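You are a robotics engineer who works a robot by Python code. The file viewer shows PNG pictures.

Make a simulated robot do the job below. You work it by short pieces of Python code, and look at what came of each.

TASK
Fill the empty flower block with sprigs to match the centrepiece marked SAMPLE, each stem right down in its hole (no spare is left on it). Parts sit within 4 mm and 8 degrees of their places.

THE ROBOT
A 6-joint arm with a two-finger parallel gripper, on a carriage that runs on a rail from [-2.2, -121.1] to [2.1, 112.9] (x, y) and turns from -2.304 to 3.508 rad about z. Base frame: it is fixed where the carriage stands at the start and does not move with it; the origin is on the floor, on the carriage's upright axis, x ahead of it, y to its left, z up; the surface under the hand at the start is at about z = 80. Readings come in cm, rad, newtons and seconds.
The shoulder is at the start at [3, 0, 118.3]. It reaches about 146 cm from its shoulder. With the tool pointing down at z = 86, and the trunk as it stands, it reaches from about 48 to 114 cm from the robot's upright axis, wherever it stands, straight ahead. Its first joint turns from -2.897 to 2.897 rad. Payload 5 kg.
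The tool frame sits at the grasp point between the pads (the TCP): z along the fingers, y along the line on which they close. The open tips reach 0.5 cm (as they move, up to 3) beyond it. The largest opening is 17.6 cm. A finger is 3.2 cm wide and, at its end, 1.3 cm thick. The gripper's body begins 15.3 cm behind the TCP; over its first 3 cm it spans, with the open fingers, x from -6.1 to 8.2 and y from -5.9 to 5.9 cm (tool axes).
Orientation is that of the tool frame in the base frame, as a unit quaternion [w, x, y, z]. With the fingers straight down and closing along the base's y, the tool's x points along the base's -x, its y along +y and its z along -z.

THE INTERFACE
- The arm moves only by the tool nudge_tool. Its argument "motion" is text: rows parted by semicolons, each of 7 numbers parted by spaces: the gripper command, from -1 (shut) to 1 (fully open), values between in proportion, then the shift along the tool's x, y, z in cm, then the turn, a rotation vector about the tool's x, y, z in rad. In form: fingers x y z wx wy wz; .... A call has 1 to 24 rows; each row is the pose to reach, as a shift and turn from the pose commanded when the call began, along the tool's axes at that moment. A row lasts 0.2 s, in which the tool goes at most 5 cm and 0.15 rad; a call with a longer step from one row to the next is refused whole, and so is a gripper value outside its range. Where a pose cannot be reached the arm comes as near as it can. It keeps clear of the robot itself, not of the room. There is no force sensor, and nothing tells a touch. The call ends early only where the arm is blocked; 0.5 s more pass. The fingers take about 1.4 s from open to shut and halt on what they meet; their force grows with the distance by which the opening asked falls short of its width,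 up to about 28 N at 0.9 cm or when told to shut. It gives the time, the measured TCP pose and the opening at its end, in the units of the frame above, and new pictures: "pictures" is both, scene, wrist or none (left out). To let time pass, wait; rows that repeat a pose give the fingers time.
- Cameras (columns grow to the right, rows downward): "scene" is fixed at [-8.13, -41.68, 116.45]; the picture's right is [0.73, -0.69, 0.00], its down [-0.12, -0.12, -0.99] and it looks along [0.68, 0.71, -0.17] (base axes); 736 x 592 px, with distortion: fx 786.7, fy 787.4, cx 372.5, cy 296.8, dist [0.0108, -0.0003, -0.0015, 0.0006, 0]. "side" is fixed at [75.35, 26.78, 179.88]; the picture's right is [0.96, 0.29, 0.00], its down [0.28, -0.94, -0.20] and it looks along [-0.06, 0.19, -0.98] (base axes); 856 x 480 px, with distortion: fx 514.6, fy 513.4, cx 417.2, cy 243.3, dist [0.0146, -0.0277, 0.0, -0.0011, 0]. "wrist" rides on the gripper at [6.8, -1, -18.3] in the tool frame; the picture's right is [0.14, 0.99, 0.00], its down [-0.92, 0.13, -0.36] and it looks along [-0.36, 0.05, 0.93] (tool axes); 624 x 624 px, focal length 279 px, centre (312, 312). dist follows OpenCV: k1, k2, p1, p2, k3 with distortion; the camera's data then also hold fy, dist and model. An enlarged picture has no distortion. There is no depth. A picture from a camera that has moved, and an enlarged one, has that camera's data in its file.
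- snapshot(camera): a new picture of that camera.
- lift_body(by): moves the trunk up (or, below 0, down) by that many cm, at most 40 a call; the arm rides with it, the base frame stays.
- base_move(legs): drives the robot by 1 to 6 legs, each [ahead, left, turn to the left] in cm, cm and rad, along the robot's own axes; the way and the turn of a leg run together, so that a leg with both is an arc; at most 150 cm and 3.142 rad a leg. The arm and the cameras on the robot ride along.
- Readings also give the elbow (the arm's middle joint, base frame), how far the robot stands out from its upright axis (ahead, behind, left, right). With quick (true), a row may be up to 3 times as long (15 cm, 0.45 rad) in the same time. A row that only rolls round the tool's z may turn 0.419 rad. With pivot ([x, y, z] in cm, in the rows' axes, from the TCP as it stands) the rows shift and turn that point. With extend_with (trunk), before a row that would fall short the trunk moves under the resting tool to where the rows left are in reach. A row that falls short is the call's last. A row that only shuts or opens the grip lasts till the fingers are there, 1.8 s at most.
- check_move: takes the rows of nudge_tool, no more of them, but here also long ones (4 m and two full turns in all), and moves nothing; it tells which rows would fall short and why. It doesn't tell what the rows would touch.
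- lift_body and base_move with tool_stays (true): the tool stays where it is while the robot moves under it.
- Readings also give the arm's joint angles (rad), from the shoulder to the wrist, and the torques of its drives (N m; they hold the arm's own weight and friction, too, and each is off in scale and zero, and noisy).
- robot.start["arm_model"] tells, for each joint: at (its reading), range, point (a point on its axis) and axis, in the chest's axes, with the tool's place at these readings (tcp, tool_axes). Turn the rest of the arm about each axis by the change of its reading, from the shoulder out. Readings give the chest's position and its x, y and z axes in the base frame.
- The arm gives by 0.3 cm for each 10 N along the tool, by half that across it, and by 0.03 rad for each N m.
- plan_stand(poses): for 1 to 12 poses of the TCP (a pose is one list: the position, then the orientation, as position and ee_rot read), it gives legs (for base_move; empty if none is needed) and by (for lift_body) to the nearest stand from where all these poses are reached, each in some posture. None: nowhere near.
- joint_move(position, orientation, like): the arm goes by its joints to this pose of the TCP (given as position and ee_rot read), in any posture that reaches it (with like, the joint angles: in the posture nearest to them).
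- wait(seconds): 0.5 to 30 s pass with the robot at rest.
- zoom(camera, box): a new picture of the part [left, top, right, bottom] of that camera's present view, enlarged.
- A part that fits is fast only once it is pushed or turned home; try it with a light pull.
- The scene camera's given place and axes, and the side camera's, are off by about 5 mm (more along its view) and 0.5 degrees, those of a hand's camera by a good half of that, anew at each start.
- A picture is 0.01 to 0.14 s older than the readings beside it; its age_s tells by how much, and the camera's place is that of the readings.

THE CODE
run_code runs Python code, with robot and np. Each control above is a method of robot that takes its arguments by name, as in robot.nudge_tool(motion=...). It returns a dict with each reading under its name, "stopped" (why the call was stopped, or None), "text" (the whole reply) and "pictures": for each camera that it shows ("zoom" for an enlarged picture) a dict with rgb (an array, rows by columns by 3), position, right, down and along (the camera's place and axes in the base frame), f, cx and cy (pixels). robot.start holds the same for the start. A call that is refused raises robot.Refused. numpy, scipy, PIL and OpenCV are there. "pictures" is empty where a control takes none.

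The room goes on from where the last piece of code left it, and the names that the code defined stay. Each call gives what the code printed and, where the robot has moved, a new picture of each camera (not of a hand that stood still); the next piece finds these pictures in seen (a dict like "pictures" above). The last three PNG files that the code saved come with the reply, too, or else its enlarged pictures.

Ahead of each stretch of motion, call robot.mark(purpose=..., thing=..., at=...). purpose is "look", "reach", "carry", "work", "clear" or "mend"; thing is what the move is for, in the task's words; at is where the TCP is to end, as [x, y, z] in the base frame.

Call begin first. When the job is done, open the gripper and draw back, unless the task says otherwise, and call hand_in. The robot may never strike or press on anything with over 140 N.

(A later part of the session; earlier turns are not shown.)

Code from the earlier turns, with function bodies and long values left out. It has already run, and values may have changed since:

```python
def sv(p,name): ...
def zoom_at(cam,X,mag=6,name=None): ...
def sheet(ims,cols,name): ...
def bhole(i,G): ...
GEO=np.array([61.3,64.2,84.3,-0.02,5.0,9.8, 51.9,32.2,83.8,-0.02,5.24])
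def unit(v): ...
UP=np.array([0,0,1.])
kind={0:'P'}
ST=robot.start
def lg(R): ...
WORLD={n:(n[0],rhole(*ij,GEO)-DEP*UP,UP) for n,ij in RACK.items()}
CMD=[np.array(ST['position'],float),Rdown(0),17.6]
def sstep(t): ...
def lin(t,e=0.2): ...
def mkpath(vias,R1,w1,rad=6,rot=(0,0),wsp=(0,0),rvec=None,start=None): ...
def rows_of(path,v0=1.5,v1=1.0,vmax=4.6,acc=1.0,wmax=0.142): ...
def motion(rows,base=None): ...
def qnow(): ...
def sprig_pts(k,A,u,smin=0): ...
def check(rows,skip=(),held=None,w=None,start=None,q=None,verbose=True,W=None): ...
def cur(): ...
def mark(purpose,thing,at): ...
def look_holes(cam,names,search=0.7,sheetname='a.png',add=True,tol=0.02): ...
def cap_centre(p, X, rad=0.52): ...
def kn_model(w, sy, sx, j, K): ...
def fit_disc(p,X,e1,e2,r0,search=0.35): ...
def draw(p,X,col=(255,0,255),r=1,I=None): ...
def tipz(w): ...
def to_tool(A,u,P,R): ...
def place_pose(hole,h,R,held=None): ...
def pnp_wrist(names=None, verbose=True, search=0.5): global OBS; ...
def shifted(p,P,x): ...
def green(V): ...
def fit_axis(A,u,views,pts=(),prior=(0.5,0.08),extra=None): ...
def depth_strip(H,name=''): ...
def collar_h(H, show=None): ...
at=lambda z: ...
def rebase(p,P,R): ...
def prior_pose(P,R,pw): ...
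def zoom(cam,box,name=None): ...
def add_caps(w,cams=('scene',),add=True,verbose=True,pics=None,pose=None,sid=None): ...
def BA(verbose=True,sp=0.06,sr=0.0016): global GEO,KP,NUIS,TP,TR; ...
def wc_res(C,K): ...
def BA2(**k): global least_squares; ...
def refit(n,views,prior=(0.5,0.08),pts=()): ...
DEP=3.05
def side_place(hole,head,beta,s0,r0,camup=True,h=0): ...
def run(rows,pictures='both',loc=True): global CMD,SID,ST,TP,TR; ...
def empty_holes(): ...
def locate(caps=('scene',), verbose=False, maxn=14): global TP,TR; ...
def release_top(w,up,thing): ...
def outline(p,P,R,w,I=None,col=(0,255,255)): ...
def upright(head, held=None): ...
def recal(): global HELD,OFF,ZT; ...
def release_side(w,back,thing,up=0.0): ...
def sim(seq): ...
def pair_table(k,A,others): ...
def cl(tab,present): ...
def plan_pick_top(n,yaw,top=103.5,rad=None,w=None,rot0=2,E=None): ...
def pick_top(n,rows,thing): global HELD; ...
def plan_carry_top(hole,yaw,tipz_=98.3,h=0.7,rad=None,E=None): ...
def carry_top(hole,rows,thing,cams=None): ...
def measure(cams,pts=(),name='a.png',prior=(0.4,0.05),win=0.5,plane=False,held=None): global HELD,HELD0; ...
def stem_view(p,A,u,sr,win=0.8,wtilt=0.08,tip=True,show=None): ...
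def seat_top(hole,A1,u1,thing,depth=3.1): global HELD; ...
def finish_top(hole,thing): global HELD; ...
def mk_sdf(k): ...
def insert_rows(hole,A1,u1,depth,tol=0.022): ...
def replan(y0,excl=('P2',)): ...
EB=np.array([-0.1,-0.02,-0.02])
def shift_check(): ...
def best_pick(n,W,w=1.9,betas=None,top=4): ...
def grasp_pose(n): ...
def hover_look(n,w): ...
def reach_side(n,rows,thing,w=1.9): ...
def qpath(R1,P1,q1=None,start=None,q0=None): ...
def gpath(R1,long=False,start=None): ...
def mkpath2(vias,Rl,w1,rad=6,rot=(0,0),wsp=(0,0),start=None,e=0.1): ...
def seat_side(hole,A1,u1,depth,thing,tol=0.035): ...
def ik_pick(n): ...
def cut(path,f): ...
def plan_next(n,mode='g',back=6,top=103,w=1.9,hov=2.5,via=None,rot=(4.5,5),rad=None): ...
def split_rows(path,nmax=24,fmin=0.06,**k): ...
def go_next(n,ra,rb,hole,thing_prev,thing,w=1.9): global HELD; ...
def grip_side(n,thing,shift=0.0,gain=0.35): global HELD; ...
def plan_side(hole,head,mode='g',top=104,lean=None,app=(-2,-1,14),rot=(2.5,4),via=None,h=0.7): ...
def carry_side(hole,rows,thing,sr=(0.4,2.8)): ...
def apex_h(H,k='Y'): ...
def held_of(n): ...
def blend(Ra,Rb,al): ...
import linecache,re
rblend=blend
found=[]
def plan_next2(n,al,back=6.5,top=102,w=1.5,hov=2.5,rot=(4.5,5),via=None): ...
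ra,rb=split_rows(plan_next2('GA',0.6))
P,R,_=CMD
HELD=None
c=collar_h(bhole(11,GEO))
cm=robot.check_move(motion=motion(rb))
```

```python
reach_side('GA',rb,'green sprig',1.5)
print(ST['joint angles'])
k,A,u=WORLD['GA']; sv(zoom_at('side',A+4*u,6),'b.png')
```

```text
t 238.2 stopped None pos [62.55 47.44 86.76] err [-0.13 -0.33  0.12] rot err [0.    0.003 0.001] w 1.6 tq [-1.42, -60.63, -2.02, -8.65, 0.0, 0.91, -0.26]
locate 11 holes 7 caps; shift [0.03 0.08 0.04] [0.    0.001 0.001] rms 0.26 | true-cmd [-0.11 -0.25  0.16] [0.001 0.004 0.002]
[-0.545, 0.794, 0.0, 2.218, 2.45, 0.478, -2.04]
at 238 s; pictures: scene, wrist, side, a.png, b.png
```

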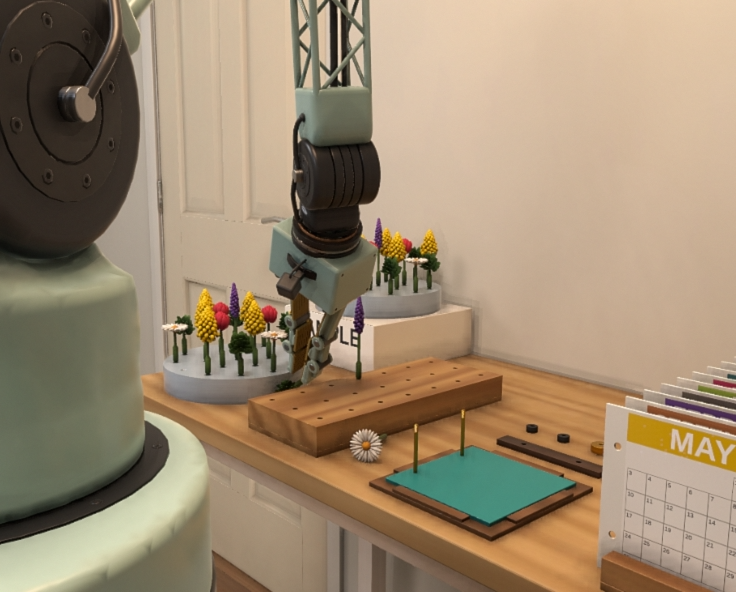

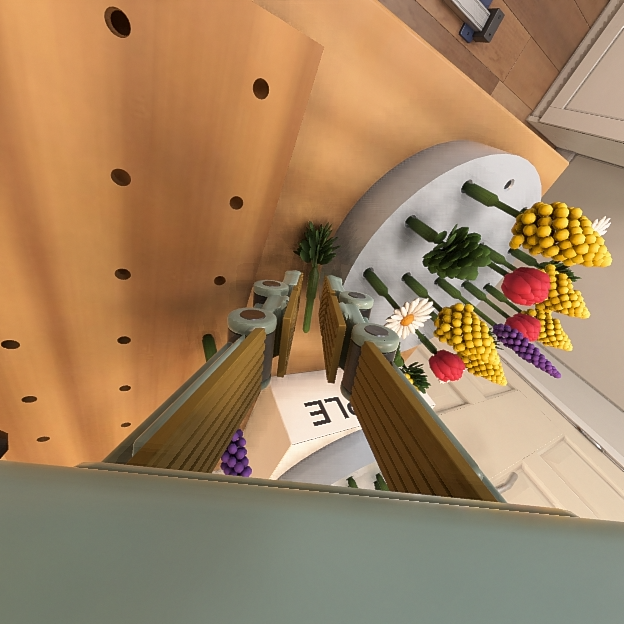

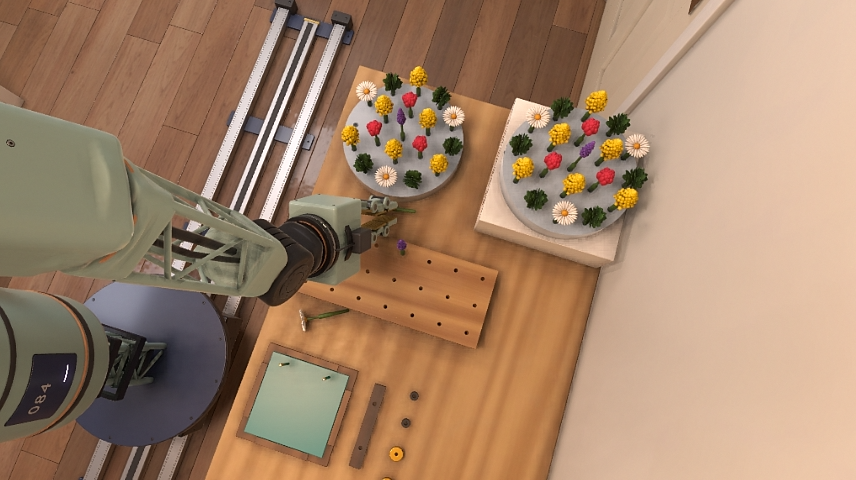

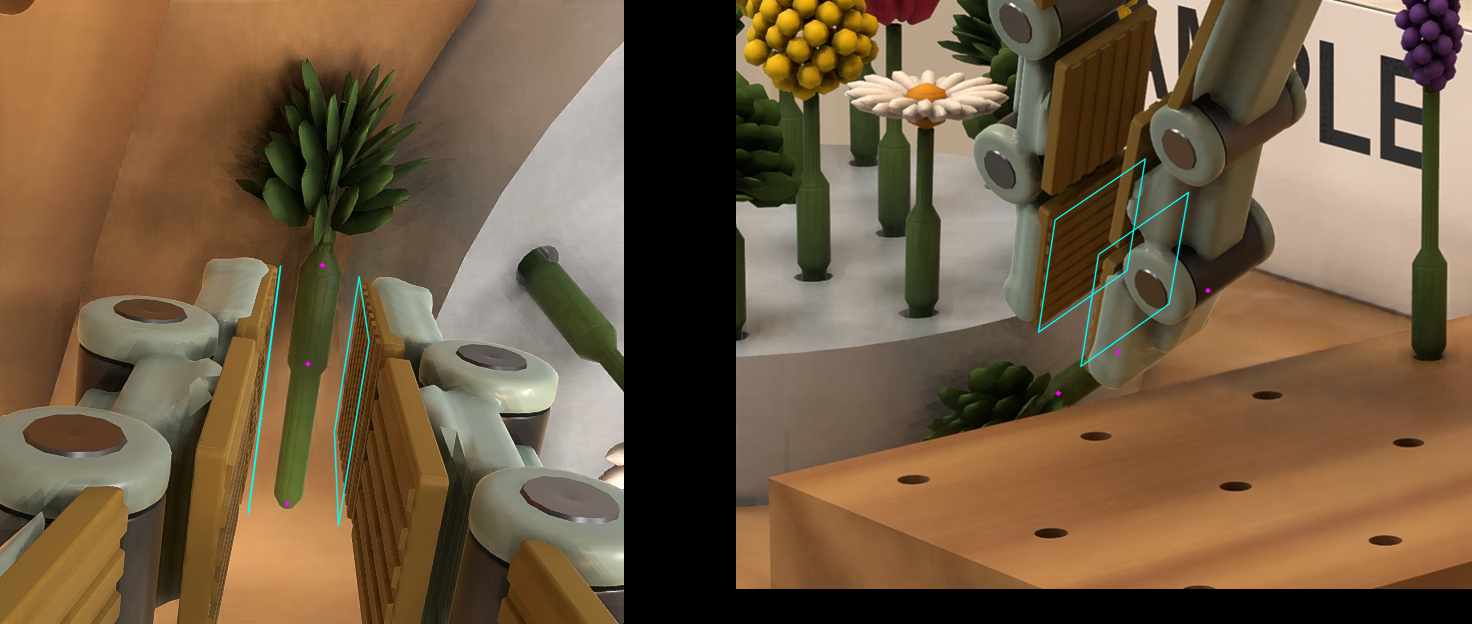

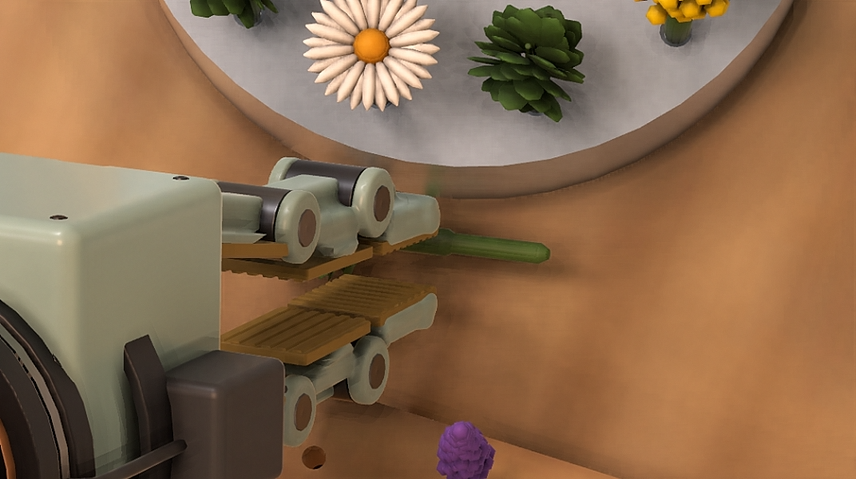

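```python
grip_side('GA','green sprig',shift=-0.12,gain=0.5)
print(HELD)
def plan_side2(hole,head,al,top=103,lean=None,app=(-2,-1,14),rot=(2.5,4),via=None,h=0.7,q1=None):
    Rp=upright(head); Pp=place_pose(hole,h,Rp)-EB; P,R,w=CMD
    Rq=qpath(Rp,Pp); Rg=gpath(Rp); Rl_=gpath(Rp,True)
    if np.linalg.norm(lg(Rg[60]@Rq[60].T))>np.linalg.norm(lg(Rl_[60]@Rq[60].T)): Rg=Rl_; print('long way')
    Rl=rblend(Rg,Rq,al)
    up=P-R[:,2]*(top-P[2])/-R[2,2] if lean is None else np.r_[P[:2]+lean,top]
    path=mkpath2([up]+(via or [])+[Pp+np.array(app),Pp],Rl,w,rad=[(11,12)]+[8]*len(via or [])+[(12,7)],rot=rot)
    rows=rows_of(path,v0=1.2,v1=0.9,wmax=0.147)
    if len(rows)>24:
        ra,rb=split_rows(path,fmin=0.12); check(ra+rb,held=HELD,w=0.86); print('split',len(ra),len(rb)); return [ra,rb]
    check(rows,held=HELD,w=0.86); return rows
for hd,al in ((-15,0.6),(-20,0.6),(-10,0.8)):
    print(hd,al); rows=plan_side2(12,hd,al,rot=(4,4))
```

```text
3 rows; hand: rack:0.7 rack:0.4 block:0.3
  q end [-0.56  0.84  2.19  2.49  0.49 -2.07] limit margin [2.3  1.22 0.35 0.37 1.52 0.93] max dq [0.01 0.02 0.01 0.03 0.01 0.02]
t 239.5 stopped None pos [63.34 48.96 84.51] err [ 0.02 -0.15  0.04] rot err [-0.     0.004  0.001] w 0.81 tq [-0.02, -62.36, -1.33, -8.93, -0.15, 0.94, -0.12]
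locate 9 holes 6 caps; shift [-0.04  0.03 -0.01] [0.001 0.001 0.001] rms 0.45 | true-cmd [-0.02 -0.13  0.03] [0.    0.004 0.002]
before centring [-4.311  0.031  2.121] [ 1.   -0.   -0.03]
('G', array([-4.311,  0.   ,  2.121]), array([ 1.  ,  0.  , -0.03]))
-15 0.6
long way
turn 209 deg, way 54 cm
30 rows; hand: block:0.8 rack:1.9 rack:2.6 P2:3.4 P2:3.5 P2:3.8 P2:4.2 P2:4.8 P2:5.7 S14:6.0 S14:6.0 S11:5.9 S11:5.9 S11:6.0 S11:6.0 B0:6.3 B0:6.5 B0:7.4 B13:7.2 B13:6.3 B13:5.6 B13:5.0 B13:4.7 B13:4.5 B13:4.1 B13:3.5 B13:2.6 B13:1.6 B11:1.3 B11:1.2
  held: table:0.4 rack:1.8 rack:1.6 rack:2.7 rack:4.0 P2:5.1 P2:5.7 B17:6.5 B17:7.0 P2:7.6 P2:7.8 P2:8.1 P2:8.2 P2:8.2 B0:8.1 B13:7.7 B13:6.8 B13:6.1 B13:5.4 B13:4.8 B13:4.4 B13:4.0 B13:3.8 B13:3.7 B13:3.7 B13:3.4 B13:2.8 B13:2.8 block:1.9 block:0.7
  q end [-1.37  1.23  1.76 -1.5   1.55 -0.16] limit margin [1.48 0.83 0.33 0.39 0.42 0.95] max dq [0.06 0.05 0.07 0.38 0.11 0.25]
split 6 24
-20 0.6
long way
turn 205 deg, way 54 cm
30 rows; hand: block:0.7 rack:1.7 rack:2.5 P2:3.5 P2:3.5 P2:3.7 P2:4.1 P2:4.6 P2:5.4 S14:6.0 S14:6.0 S11:5.9 S11:5.9 S11:5.9 S11:6.0 B0:6.3 B0:6.3 B0:7.1 B13:7.2 B13:6.3 B13:5.6 B13:5.0 B13:4.7 B13:4.5 B13:4.2 B13:3.6 B13:2.7 B13:1.7 B11:1.2 B11:1.0
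  held: table:0.4 block:1.7 rack:1.6 rack:2.5 rack:3.7 P2:5.0 P2:5.5 P2:6.2 B17:6.8 P2:7.5 P2:7.8 P2:8.0 P2:8.2 P2:8.2 B0:8.1 B13:7.8 B13:6.8 B13:6.1 B13:5.4 B13:4.9 B13:4.4 B13:4.1 B13:3.9 B13:3.8 B13:3.8 B13:3.4 B13:2.8 B13:2.8 block:1.9 block:0.7
  q end [-1.37  1.24  1.68 -1.42  1.57 -0.22] limit margin [1.49 0.82 0.33 0.39 0.39 0.94] max dq [0.06 0.05 0.07 0.35 0.11 0.23]
split 6 24
-10 0.8
long way
turn 229 deg, way 54 cm
33 rows; hand: block:0.7 rack:1.7 rack:2.5 P2:3.4 P2:3.4 P2:3.5 P2:3.7 P2:4.0 P2:4.5 P2:5.1 S15:5.9 S15:5.9 S15:5.9 S11:5.9 S11:5.9 S11:6.0 S11:6.0 S11:6.0 B0:6.2 B0:6.3 B13:6.9 B13:6.5 B13:6.0 B13:5.4 B13:4.8 B13:4.5 B13:4.4 B13:3.9 B13:3.3 B13:2.6 B13:1.6 B11:1.4 B11:1.2
  held: table:0.4 block:1.7 rack:1.6 rack:2.5 rack:3.6 rack:4.8 P2:5.6 B15:6.2 B17:6.5 B17:7.0 P2:7.6 P2:7.8 P2:8.0 P2:8.2 P2:8.2 P2:8.2 B0:8.1 B0:8.1 B13:7.6 B13:7.0 B13:6.5 B13:5.9 B13:5.3 B13:4.7 B13:4.1 B13:3.8 B13:3.6 B13:3.5 B13:3.2 B13:2.8 B13:2.7 block:1.9 block:0.7
  q end [-1.37  1.22  1.83 -1.59  1.54 -0.09] limit margin [1.48 0.84 0.33 0.39 0.29 0.94] max dq [0.06 0.05 0.08 0.32 0.12 0.19]
split 9 24
at 240 s; pictures: scene, wrist, side, a.png
```

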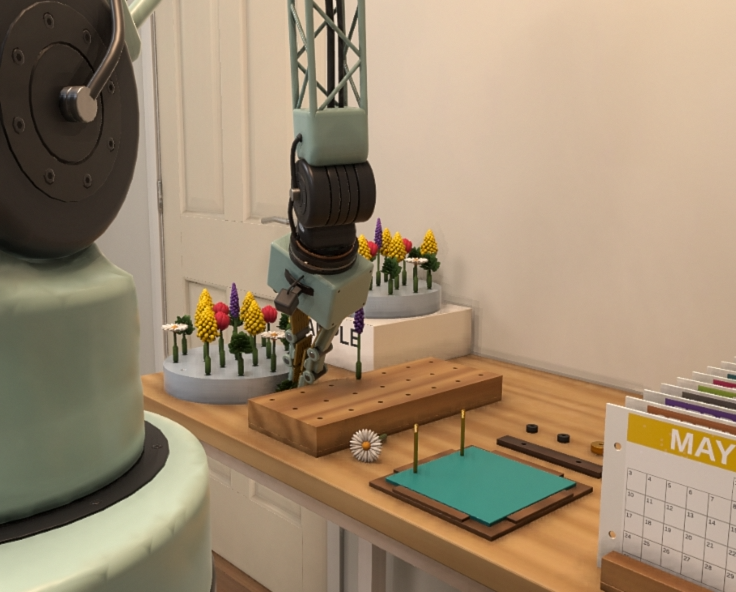

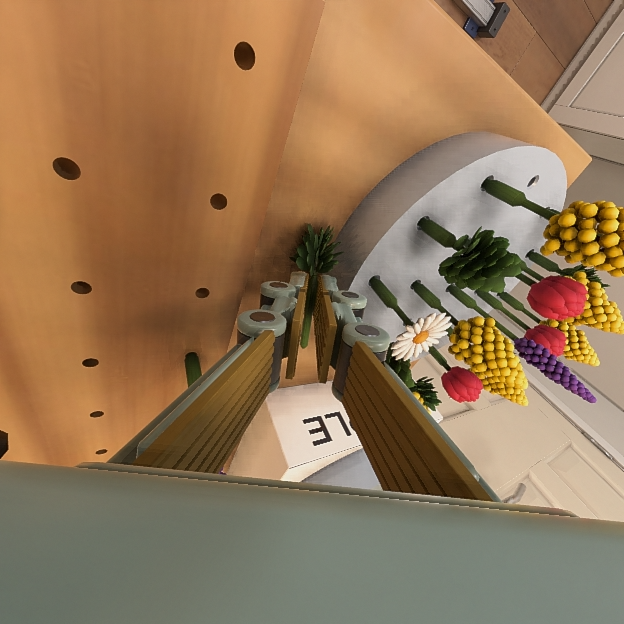

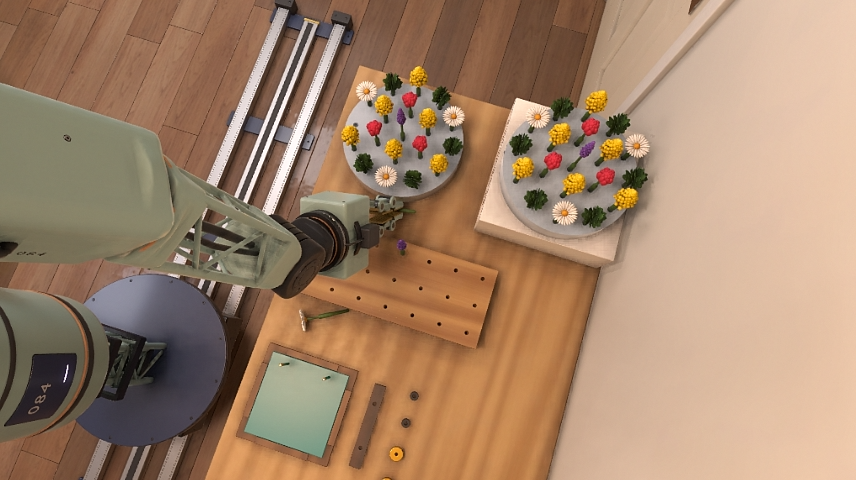

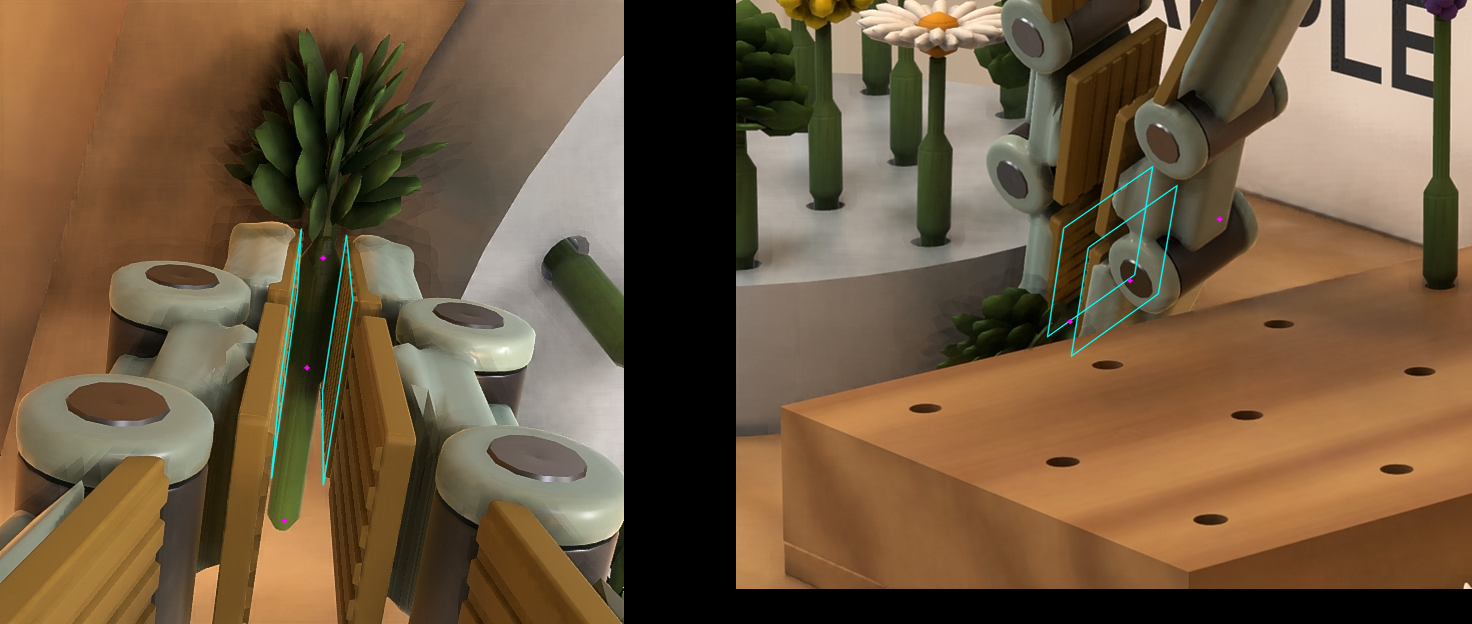

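```python
rows=plan_side2(12,-15,0.6,rot=(4,6.5),top=103.5,app=(-3,-0.5,14))
allr=rows[0]+rows[1] if isinstance(rows[0],list) else rows
sub=allr[::2]+[allr[-1]]
cm=robot.check_move(motion=motion(sub)); print(cm['text'])
```

```text
long way
turn 209 deg, way 56 cm
31 rows; hand: block:0.7 rack:1.8 rack:2.5 P2:3.4 P2:3.4 P2:3.6 P2:4.0 P2:4.4 P2:5.1 S14:6.0 S14:6.0 S12:6.1 S11:5.9 S11:6.0 S11:6.0 B0:6.7 B0:6.5 B0:7.0 B13:8.4 B13:7.7 B13:7.0 B13:6.2 B13:5.7 B13:5.4 B13:5.3 B13:5.0 B13:4.4 B13:3.0 B11:1.8 B11:1.3 B11:1.2
  held: table:0.4 block:1.7 rack:1.6 rack:2.5 rack:3.7 rack:5.0 P2:5.5 P2:6.1 B17:6.7 B17:7.4 P2:7.7 P2:8.0 P2:8.2 P2:8.2 P2:8.2 B0:8.1 B0:8.1 B13:7.6 B13:6.8 B13:6.2 B13:5.6 B13:5.0 B13:4.6 B13:4.3 B13:4.2 B13:4.2 B13:4.2 B13:3.2 B11:2.9 block:1.9 block:0.7
  q end [-1.37  1.23  1.76 -1.5   1.55 -0.16] limit margin [1.47 0.83 0.33 0.39 0.44 0.94] max dq [0.06 0.05 0.07 0.36 0.11 0.23]
split 7 24
would fall short: row 14, 15, 16, 17 (row 14: joint 4 at its end (1 is at the shoulder); short by 1.4 cm and 2.426 rad; another posture of the arm reaches the last pose; with extend_with the robot looks for a place from which the rows are in reach)
at 240 s; pictures: scene, wrist, side
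```

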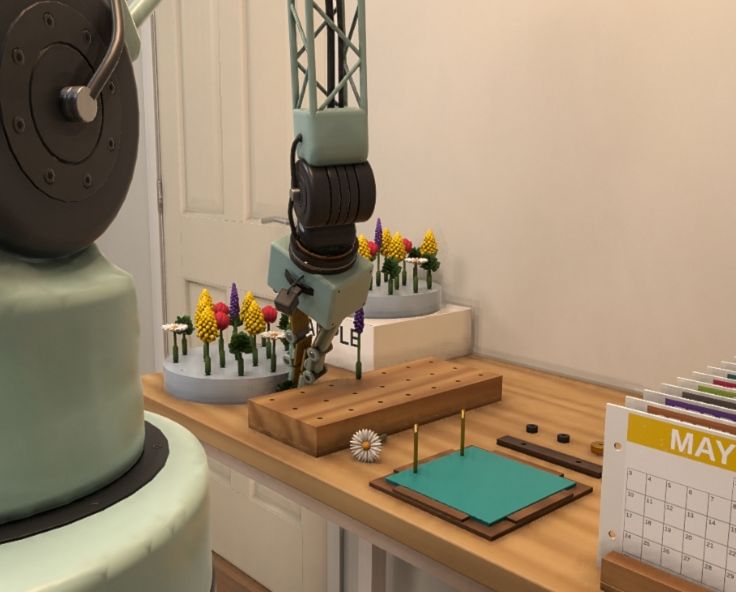

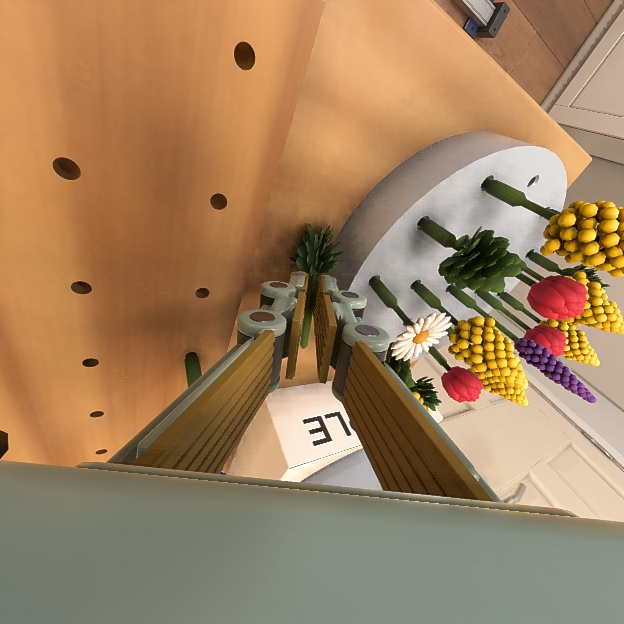

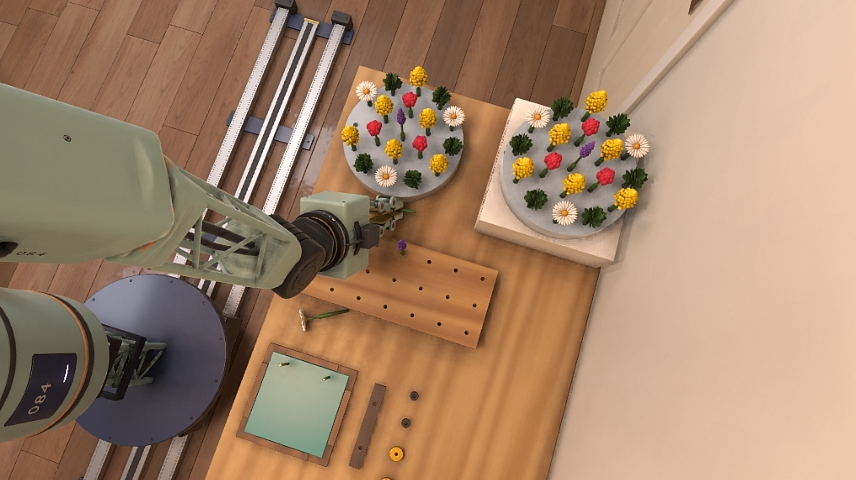

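```python
M=np.array([[float(x) for x in r.split()] for r in motion(sub).split(';')]); print(M[:,4:].round(2), np.linalg.norm(M[:,4:],axis=1).round(2))
for i in range(1,len(M)):
    v=M[i,4:]; v2=v-2*np.pi*unit(v)
    if np.linalg.norm(v2-M[i-1,4:])<np.linalg.norm(v-M[i-1,4:]): M[i,4:]=v2
print(robot.check_move(motion='; '.join(' '.join('%.4f'%x for x in r) for r in M))['text'])
print([round(float(np.linalg.norm(lg(rows[0][-1][1].T@r[1]))),2) for r in rows[1]])
```

```text
[[-0.   -0.   -0.  ]
 [-0.02  0.04 -0.07]
 [-0.05  0.2  -0.29]
 [-0.07  0.38 -0.48]
 [-0.04  0.59 -0.68]
 [ 0.02  0.8  -0.87]
 [ 0.13  1.01 -1.06]
 [ 0.28  1.18 -1.24]
 [ 0.47  1.33 -1.42]
 [ 0.69  1.43 -1.61]
 [ 0.94  1.48 -1.79]
 [ 1.21  1.46 -1.98]
 [ 1.49  1.35 -2.18]
 [-1.73 -1.13  2.34]
 [-1.74 -1.    2.31]
 [-1.74 -1.    2.31]
 [-1.74 -1.    2.31]] [0.   0.08 0.35 0.62 0.91 1.19 1.47 1.74 2.   2.26 2.51 2.74 2.96 3.12 3.06 3.06 3.06]
every row is in reach
[0.15, 0.29, 0.44, 0.58, 0.73, 0.87, 1.01, 1.15, 1.29, 1.43, 1.57, 1.71, 1.84, 1.97, 2.1, 2.23, 2.35, 2.47, 2.59, 2.7, 2.78, 2.78, 2.78, 2.78]
at 240 s; pictures: scene, wrist, side
```

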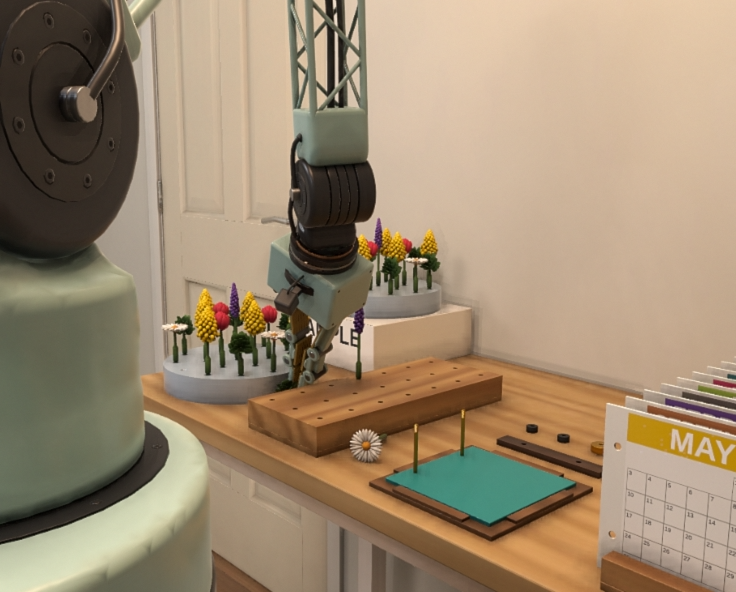

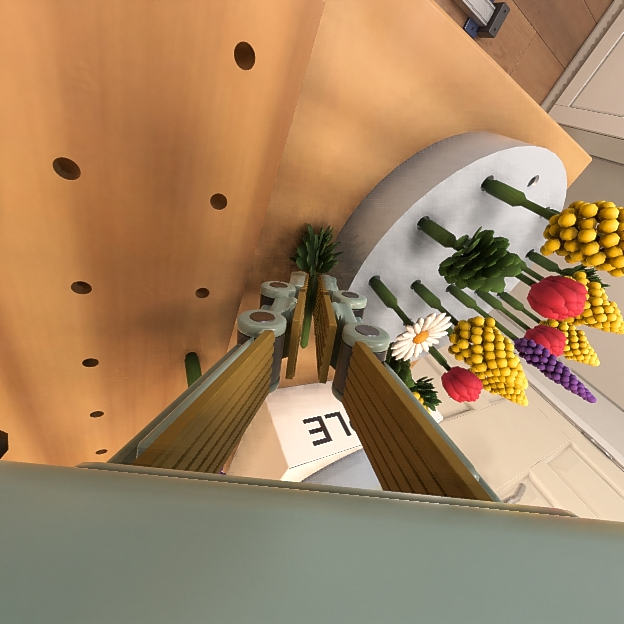

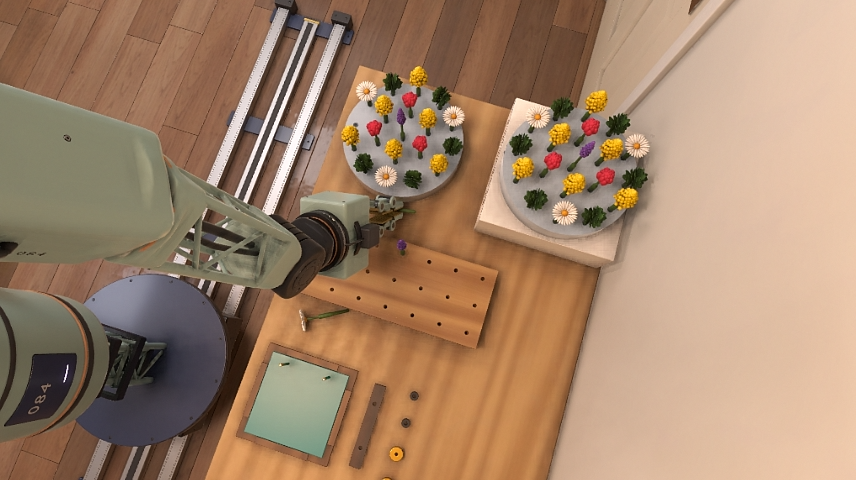

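```python
A1,u1=carry_side(12,rows,'green sprig',sr=(0.4,2.3))
```

```text
t 241.6 stopped None pos [60.18 42.4  95.55] err [ 0.21 -0.25  0.06] rot err [ 0.005  0.001 -0.   ] w 0.81 tq [0.17, -60.05, -2.58, -13.71, 0.41, -0.17, -0.38]
t 246.8 stopped None pos [49.62 64.39 89.12] err [-0.14 -0.08  0.03] rot err [-0.001 -0.004 -0.004] w 0.81 tq [-0.51, -71.27, -3.32, -8.05, -0.6, 2.52, 0.02]
locate 14 holes 4 caps; shift [-0.06 -0.07  0.  ] [ 0.    -0.001 -0.   ] rms 0.13 | true-cmd [-0.21 -0.15  0.03] [-0.    -0.005 -0.005]
   scene off 0.02 slope 0.023 shift -0.01 tip -0.14 score 4.09
   wrist off -0.02 slope -0.039 shift -0.01 tip -0.1 score 4.20
   fit resid [ 0.2 -0.1  0.5 -1.   1.9 -0.5 -0.7 -1. ]
   tip [51.497 63.801 84.639] axis [0.019 0.001 1.   ] in hand (array([-4.429, -0.005,  2.119]), array([ 1.   , -0.007, -0.007]))
miss [-0.09  -0.13   0.641]
at 247 s; pictures: scene, wrist, side, b.png, a.png
```

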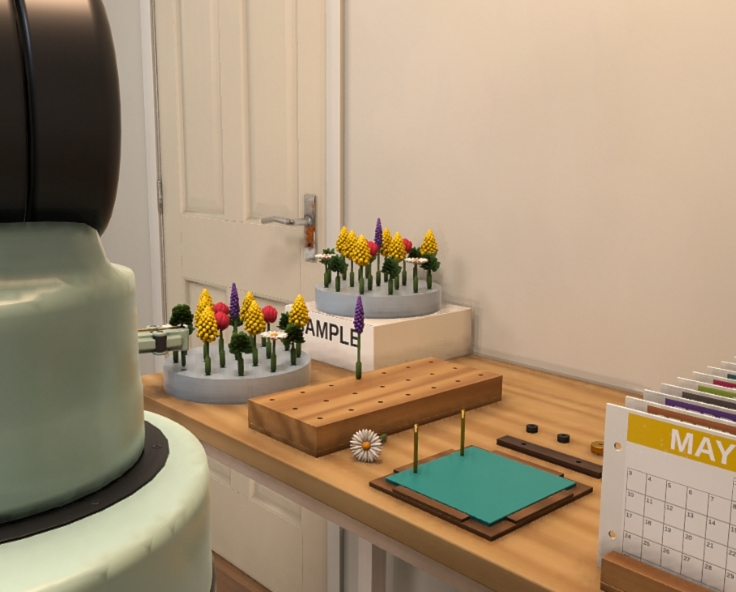

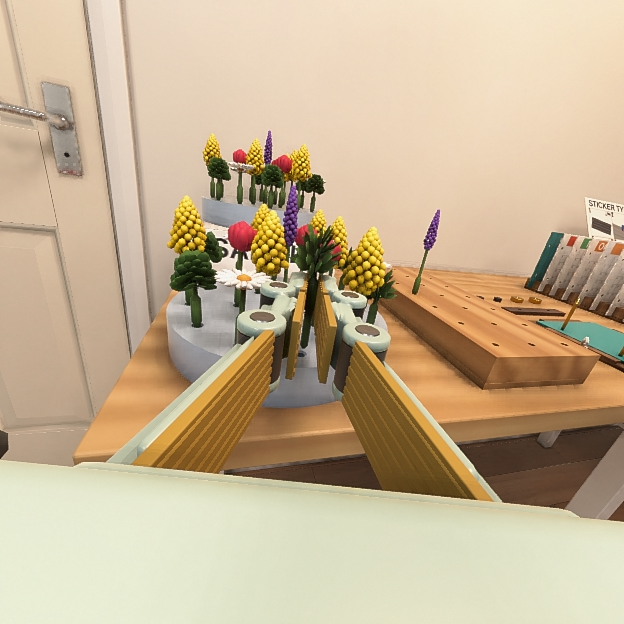

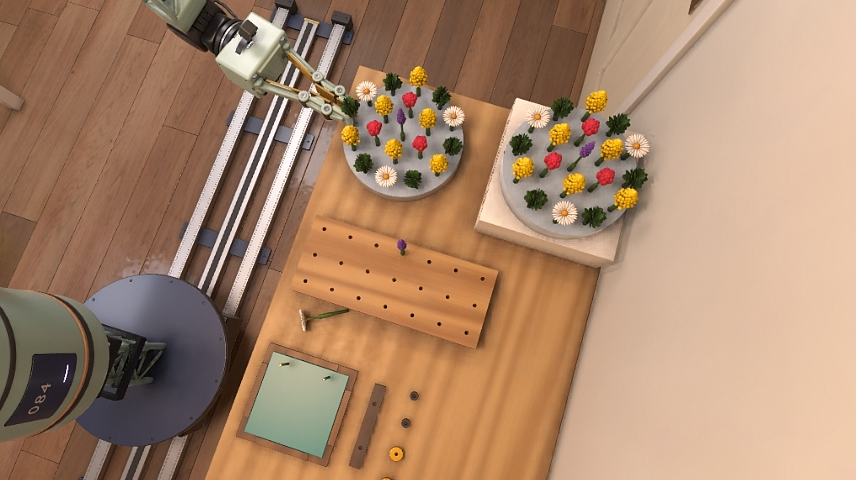

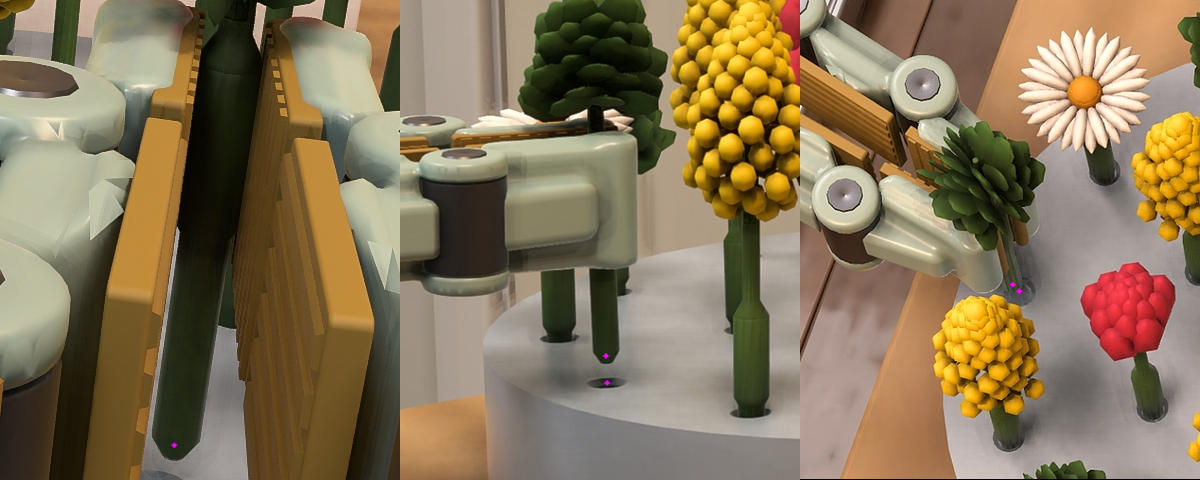

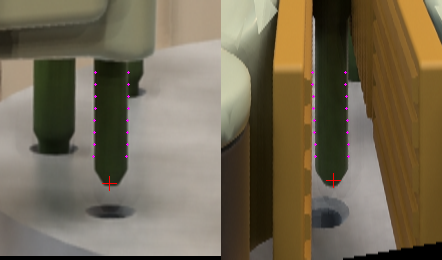

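```python
seat_side(12,A1,u1,2.45,'green sprig')
WORLD['B12']=('G',bhole(12,GEO)-DEP*UP,UP)
P,R,_=CMD
B=P-R[:,2]*7; Pe=P-R[:,2]*17+UP*9
path=mkpath2([B-R[:,2]*2,Pe],gpath(R),2.0,rad=[(3,6)],start=(P,R,2.0))
rr=rows_of(path,v0=1.2,v1=1.5)
# open fully only once well clear
out=[]
for p,r,w in rr:
    d=np.linalg.norm(p-P); out.append((p,r,2.0+(17.6-2.0)*float(np.clip((d-7.5)/9,0,1))))
print([round(o[2],1) for o in out]); check(out,start=(P,R,2.0)); print(robot.check_move(motion=motion([(P,R,2.0)]+out))['text'])
```

```text
6 rows; hand: B11:1.0 B11:1.0 B11:1.2 B11:1.5 block:0.8 block:0.3
  q end [-1.37  1.28  1.72 -1.5   1.55 -0.14] limit margin [1.49 0.78 0.81 1.36 0.45 2.85] max dq [0.   0.01 0.01 0.01 0.   0.  ]
t 248.3 stopped None pos [49.65 64.51 85.87] err [-0.18 -0.05 -0.13] rot err [-0.001 -0.002  0.002] w 0.81 tq [-0.86, -74.15, -2.62, -7.8, -0.86, 2.25, -0.06]
turn 0 deg, way 21 cm
[2.0, 2.0, 2.4, 9.2, 15.1, 17.6, 17.6]
7 rows; hand: B12:-0.3 block:0.4 block:2.9 B11:5.9 B11:5.9 B12:6.0 table:17.2
  q end [-1.59  1.15  1.73 -1.29  1.61 -0.25] limit margin [1.27 0.78 0.83 1.36 0.39 2.75] max dq [0.05 0.04 0.01 0.05 0.01 0.03]
every row is in reach
at 248 s; pictures: scene, wrist, side, b.png
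```

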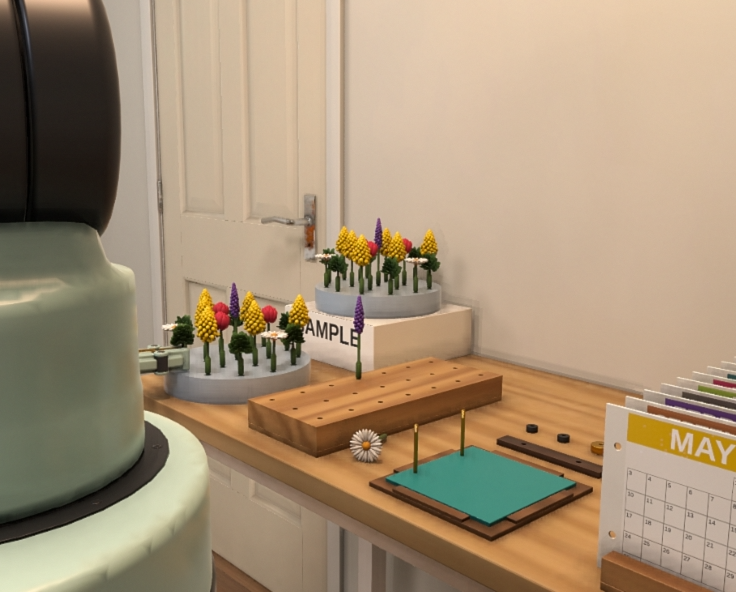

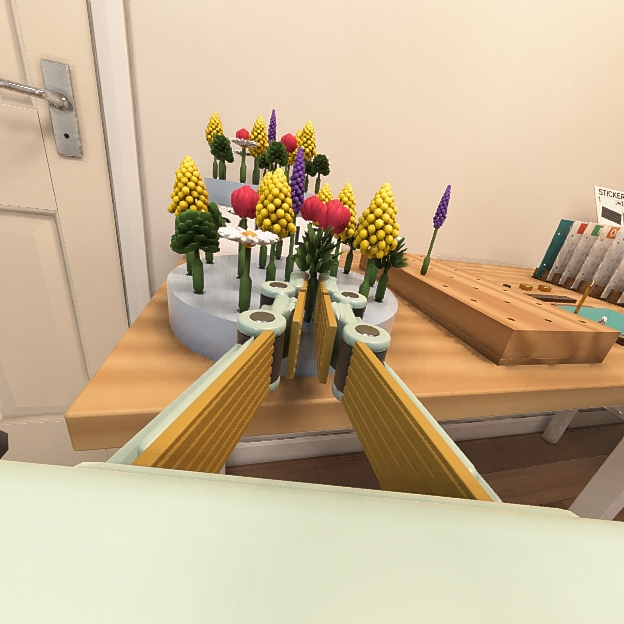

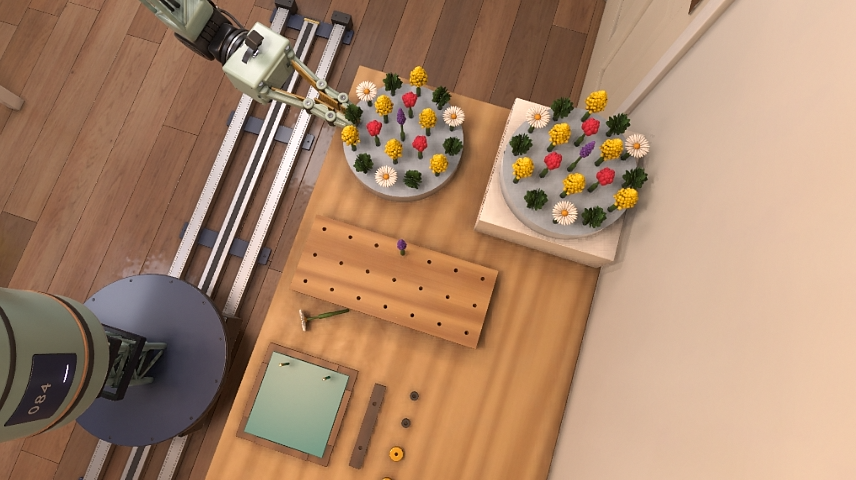

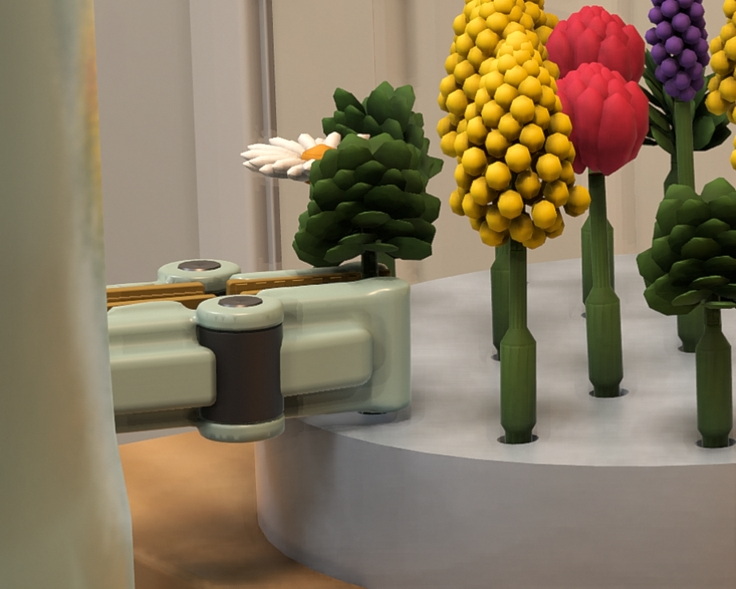

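```python
P,R,_=CMD
Pe=P-R[:,2]*14+UP*10
path=mkpath2([P-R[:,2]*8.5,Pe],gpath(R),2.0,rad=[(3,6)],start=(P,R,2.0))
rr=rows_of(path,v0=1.2,v1=1.2); out=[]
for p,r,w in rr:
    d=np.linalg.norm(p-P); out.append((p,r,2.0+(17.6-2.0)*float(np.clip((d-8)/7,0,1))))
print([round(o[2],1) for o in out]); check(out,start=(P,R,2.0))
mark('clear','green sprig',Pe); run([(P,R,2.0)]+out); HELD=None
print(collar_h(bhole(12,GEO)))
sv(zoom_at('scene',bhole(0,GEO)+3*UP,4.5),'b.png')
```

```text
turn 0 deg, way 19 cm
[2.0, 2.0, 2.0, 8.6, 14.9, 17.6, 17.6]
7 rows; hand: B12:-0.3 B12:0.4 block:2.8 B11:5.9 B11:5.9 B11:5.9 B12:6.0
  q end [-1.56  1.13  1.76 -1.32  1.6  -0.24] limit margin [1.31 0.78 0.81 1.36 0.4  2.76] max dq [0.04 0.04 0.02 0.04 0.01 0.02]
t 250.7 stopped None pos [36.13 67.86 96.32] err [-0.18 -0.32 -0.1 ] rot err [ 0.002 -0.    -0.   ] w 17.55 tq [-0.75, -72.81, -2.61, -8.74, -0.52, 2.24, -0.24]
(array([-0.024,  0.003, -3.081]), np.float64(0.15))
at 251 s; pictures: scene, wrist, side, b.png
```

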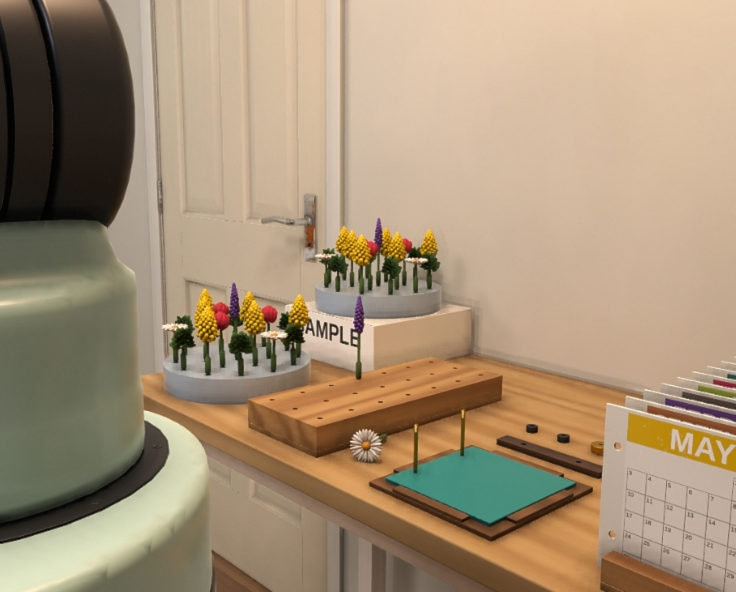

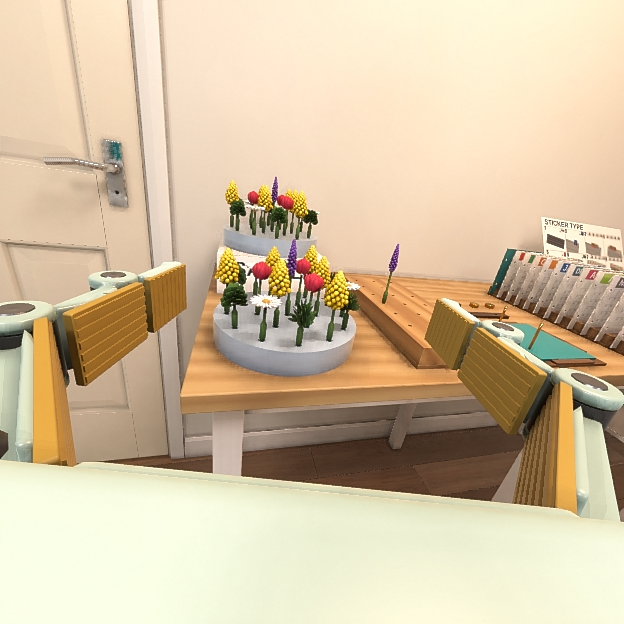

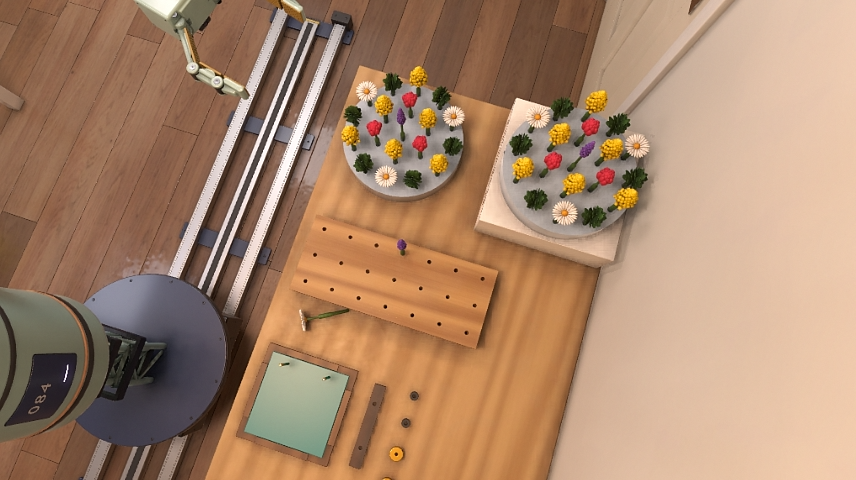

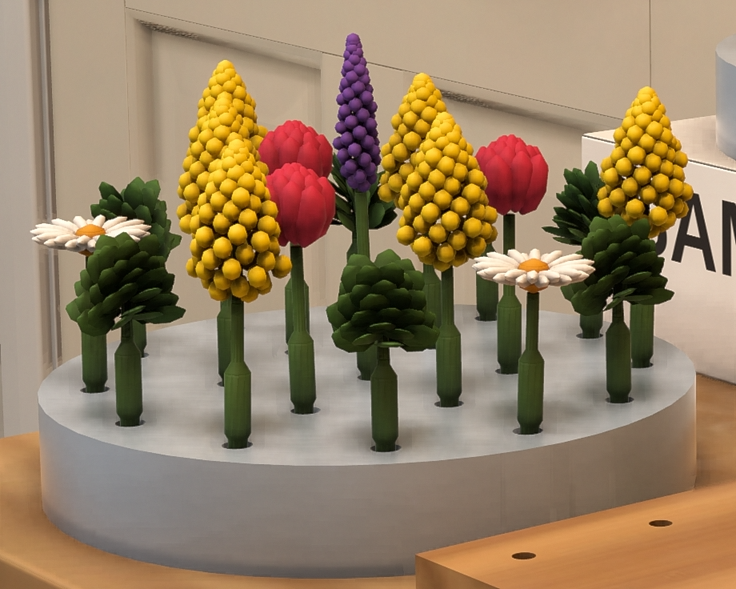

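```python
for i in range(19):
    try:
        c=collar_h(bhole(i,GEO)); print(i,kind[i],c[0].round(2),c[1])
    except Exception as e: print(i,'n/a',e)
z=robot.zoom(camera='side',box=[325,45,665,250])['pictures']['zoom']['rgb']
from PIL import Image
Image.fromarray(z).resize((z.shape[1]*3//2,z.shape[0]*3//2),Image.LANCZOS).save('a.png')
z1=robot.zoom(camera='wrist',box=[205,225,375,395])['pictures']['zoom']['rgb']
z2=robot.zoom(camera='scene',box=[300,205,455,330])['pictures']['zoom']['rgb']
sheet([z1,z2],2,'b.png')
```

```text
0 P [-0.08  0.02 -2.98] 0.063
1 Y [-0.14  0.02 -3.01] 0.068
2 R [-0.01  0.02 -3.06] 0.14
3 Y [ 0.04  0.05 -2.69] 0.104
4 R [-0.1  -0.02 -3.04] 0.146
5 Y [ 0.02  0.01 -3.1 ] 0.13
6 R [ 0.    0.02 -3.04] 0.148
7 D [-0.02 -0.   -3.02] 0.092
8 G [ 0.05 -0.03 -2.92] 0.081
9 Y [ 0.05 -0.01 -3.22] 0.093
10 G [-0.04 -0.02 -2.9 ] 0.076
11 D [ 0.01 -0.02 -3.09] 0.104
12 G [-0.02  0.   -3.09] 0.15
13 Y [ 0.05  0.02 -3.03] 0.157
14 G [-0.    0.   -3.08] 0.142
15 D [ 0.12  0.02 -3.05] 0.155
16 G [-0.04 -0.   -3.1 ] 0.154
17 Y [ 0.1   0.01 -3.09] 0.111
18 G [ 0.05 -0.02 -3.1 ] 0.079
at 251 s; pictures: a.png, b.png
```

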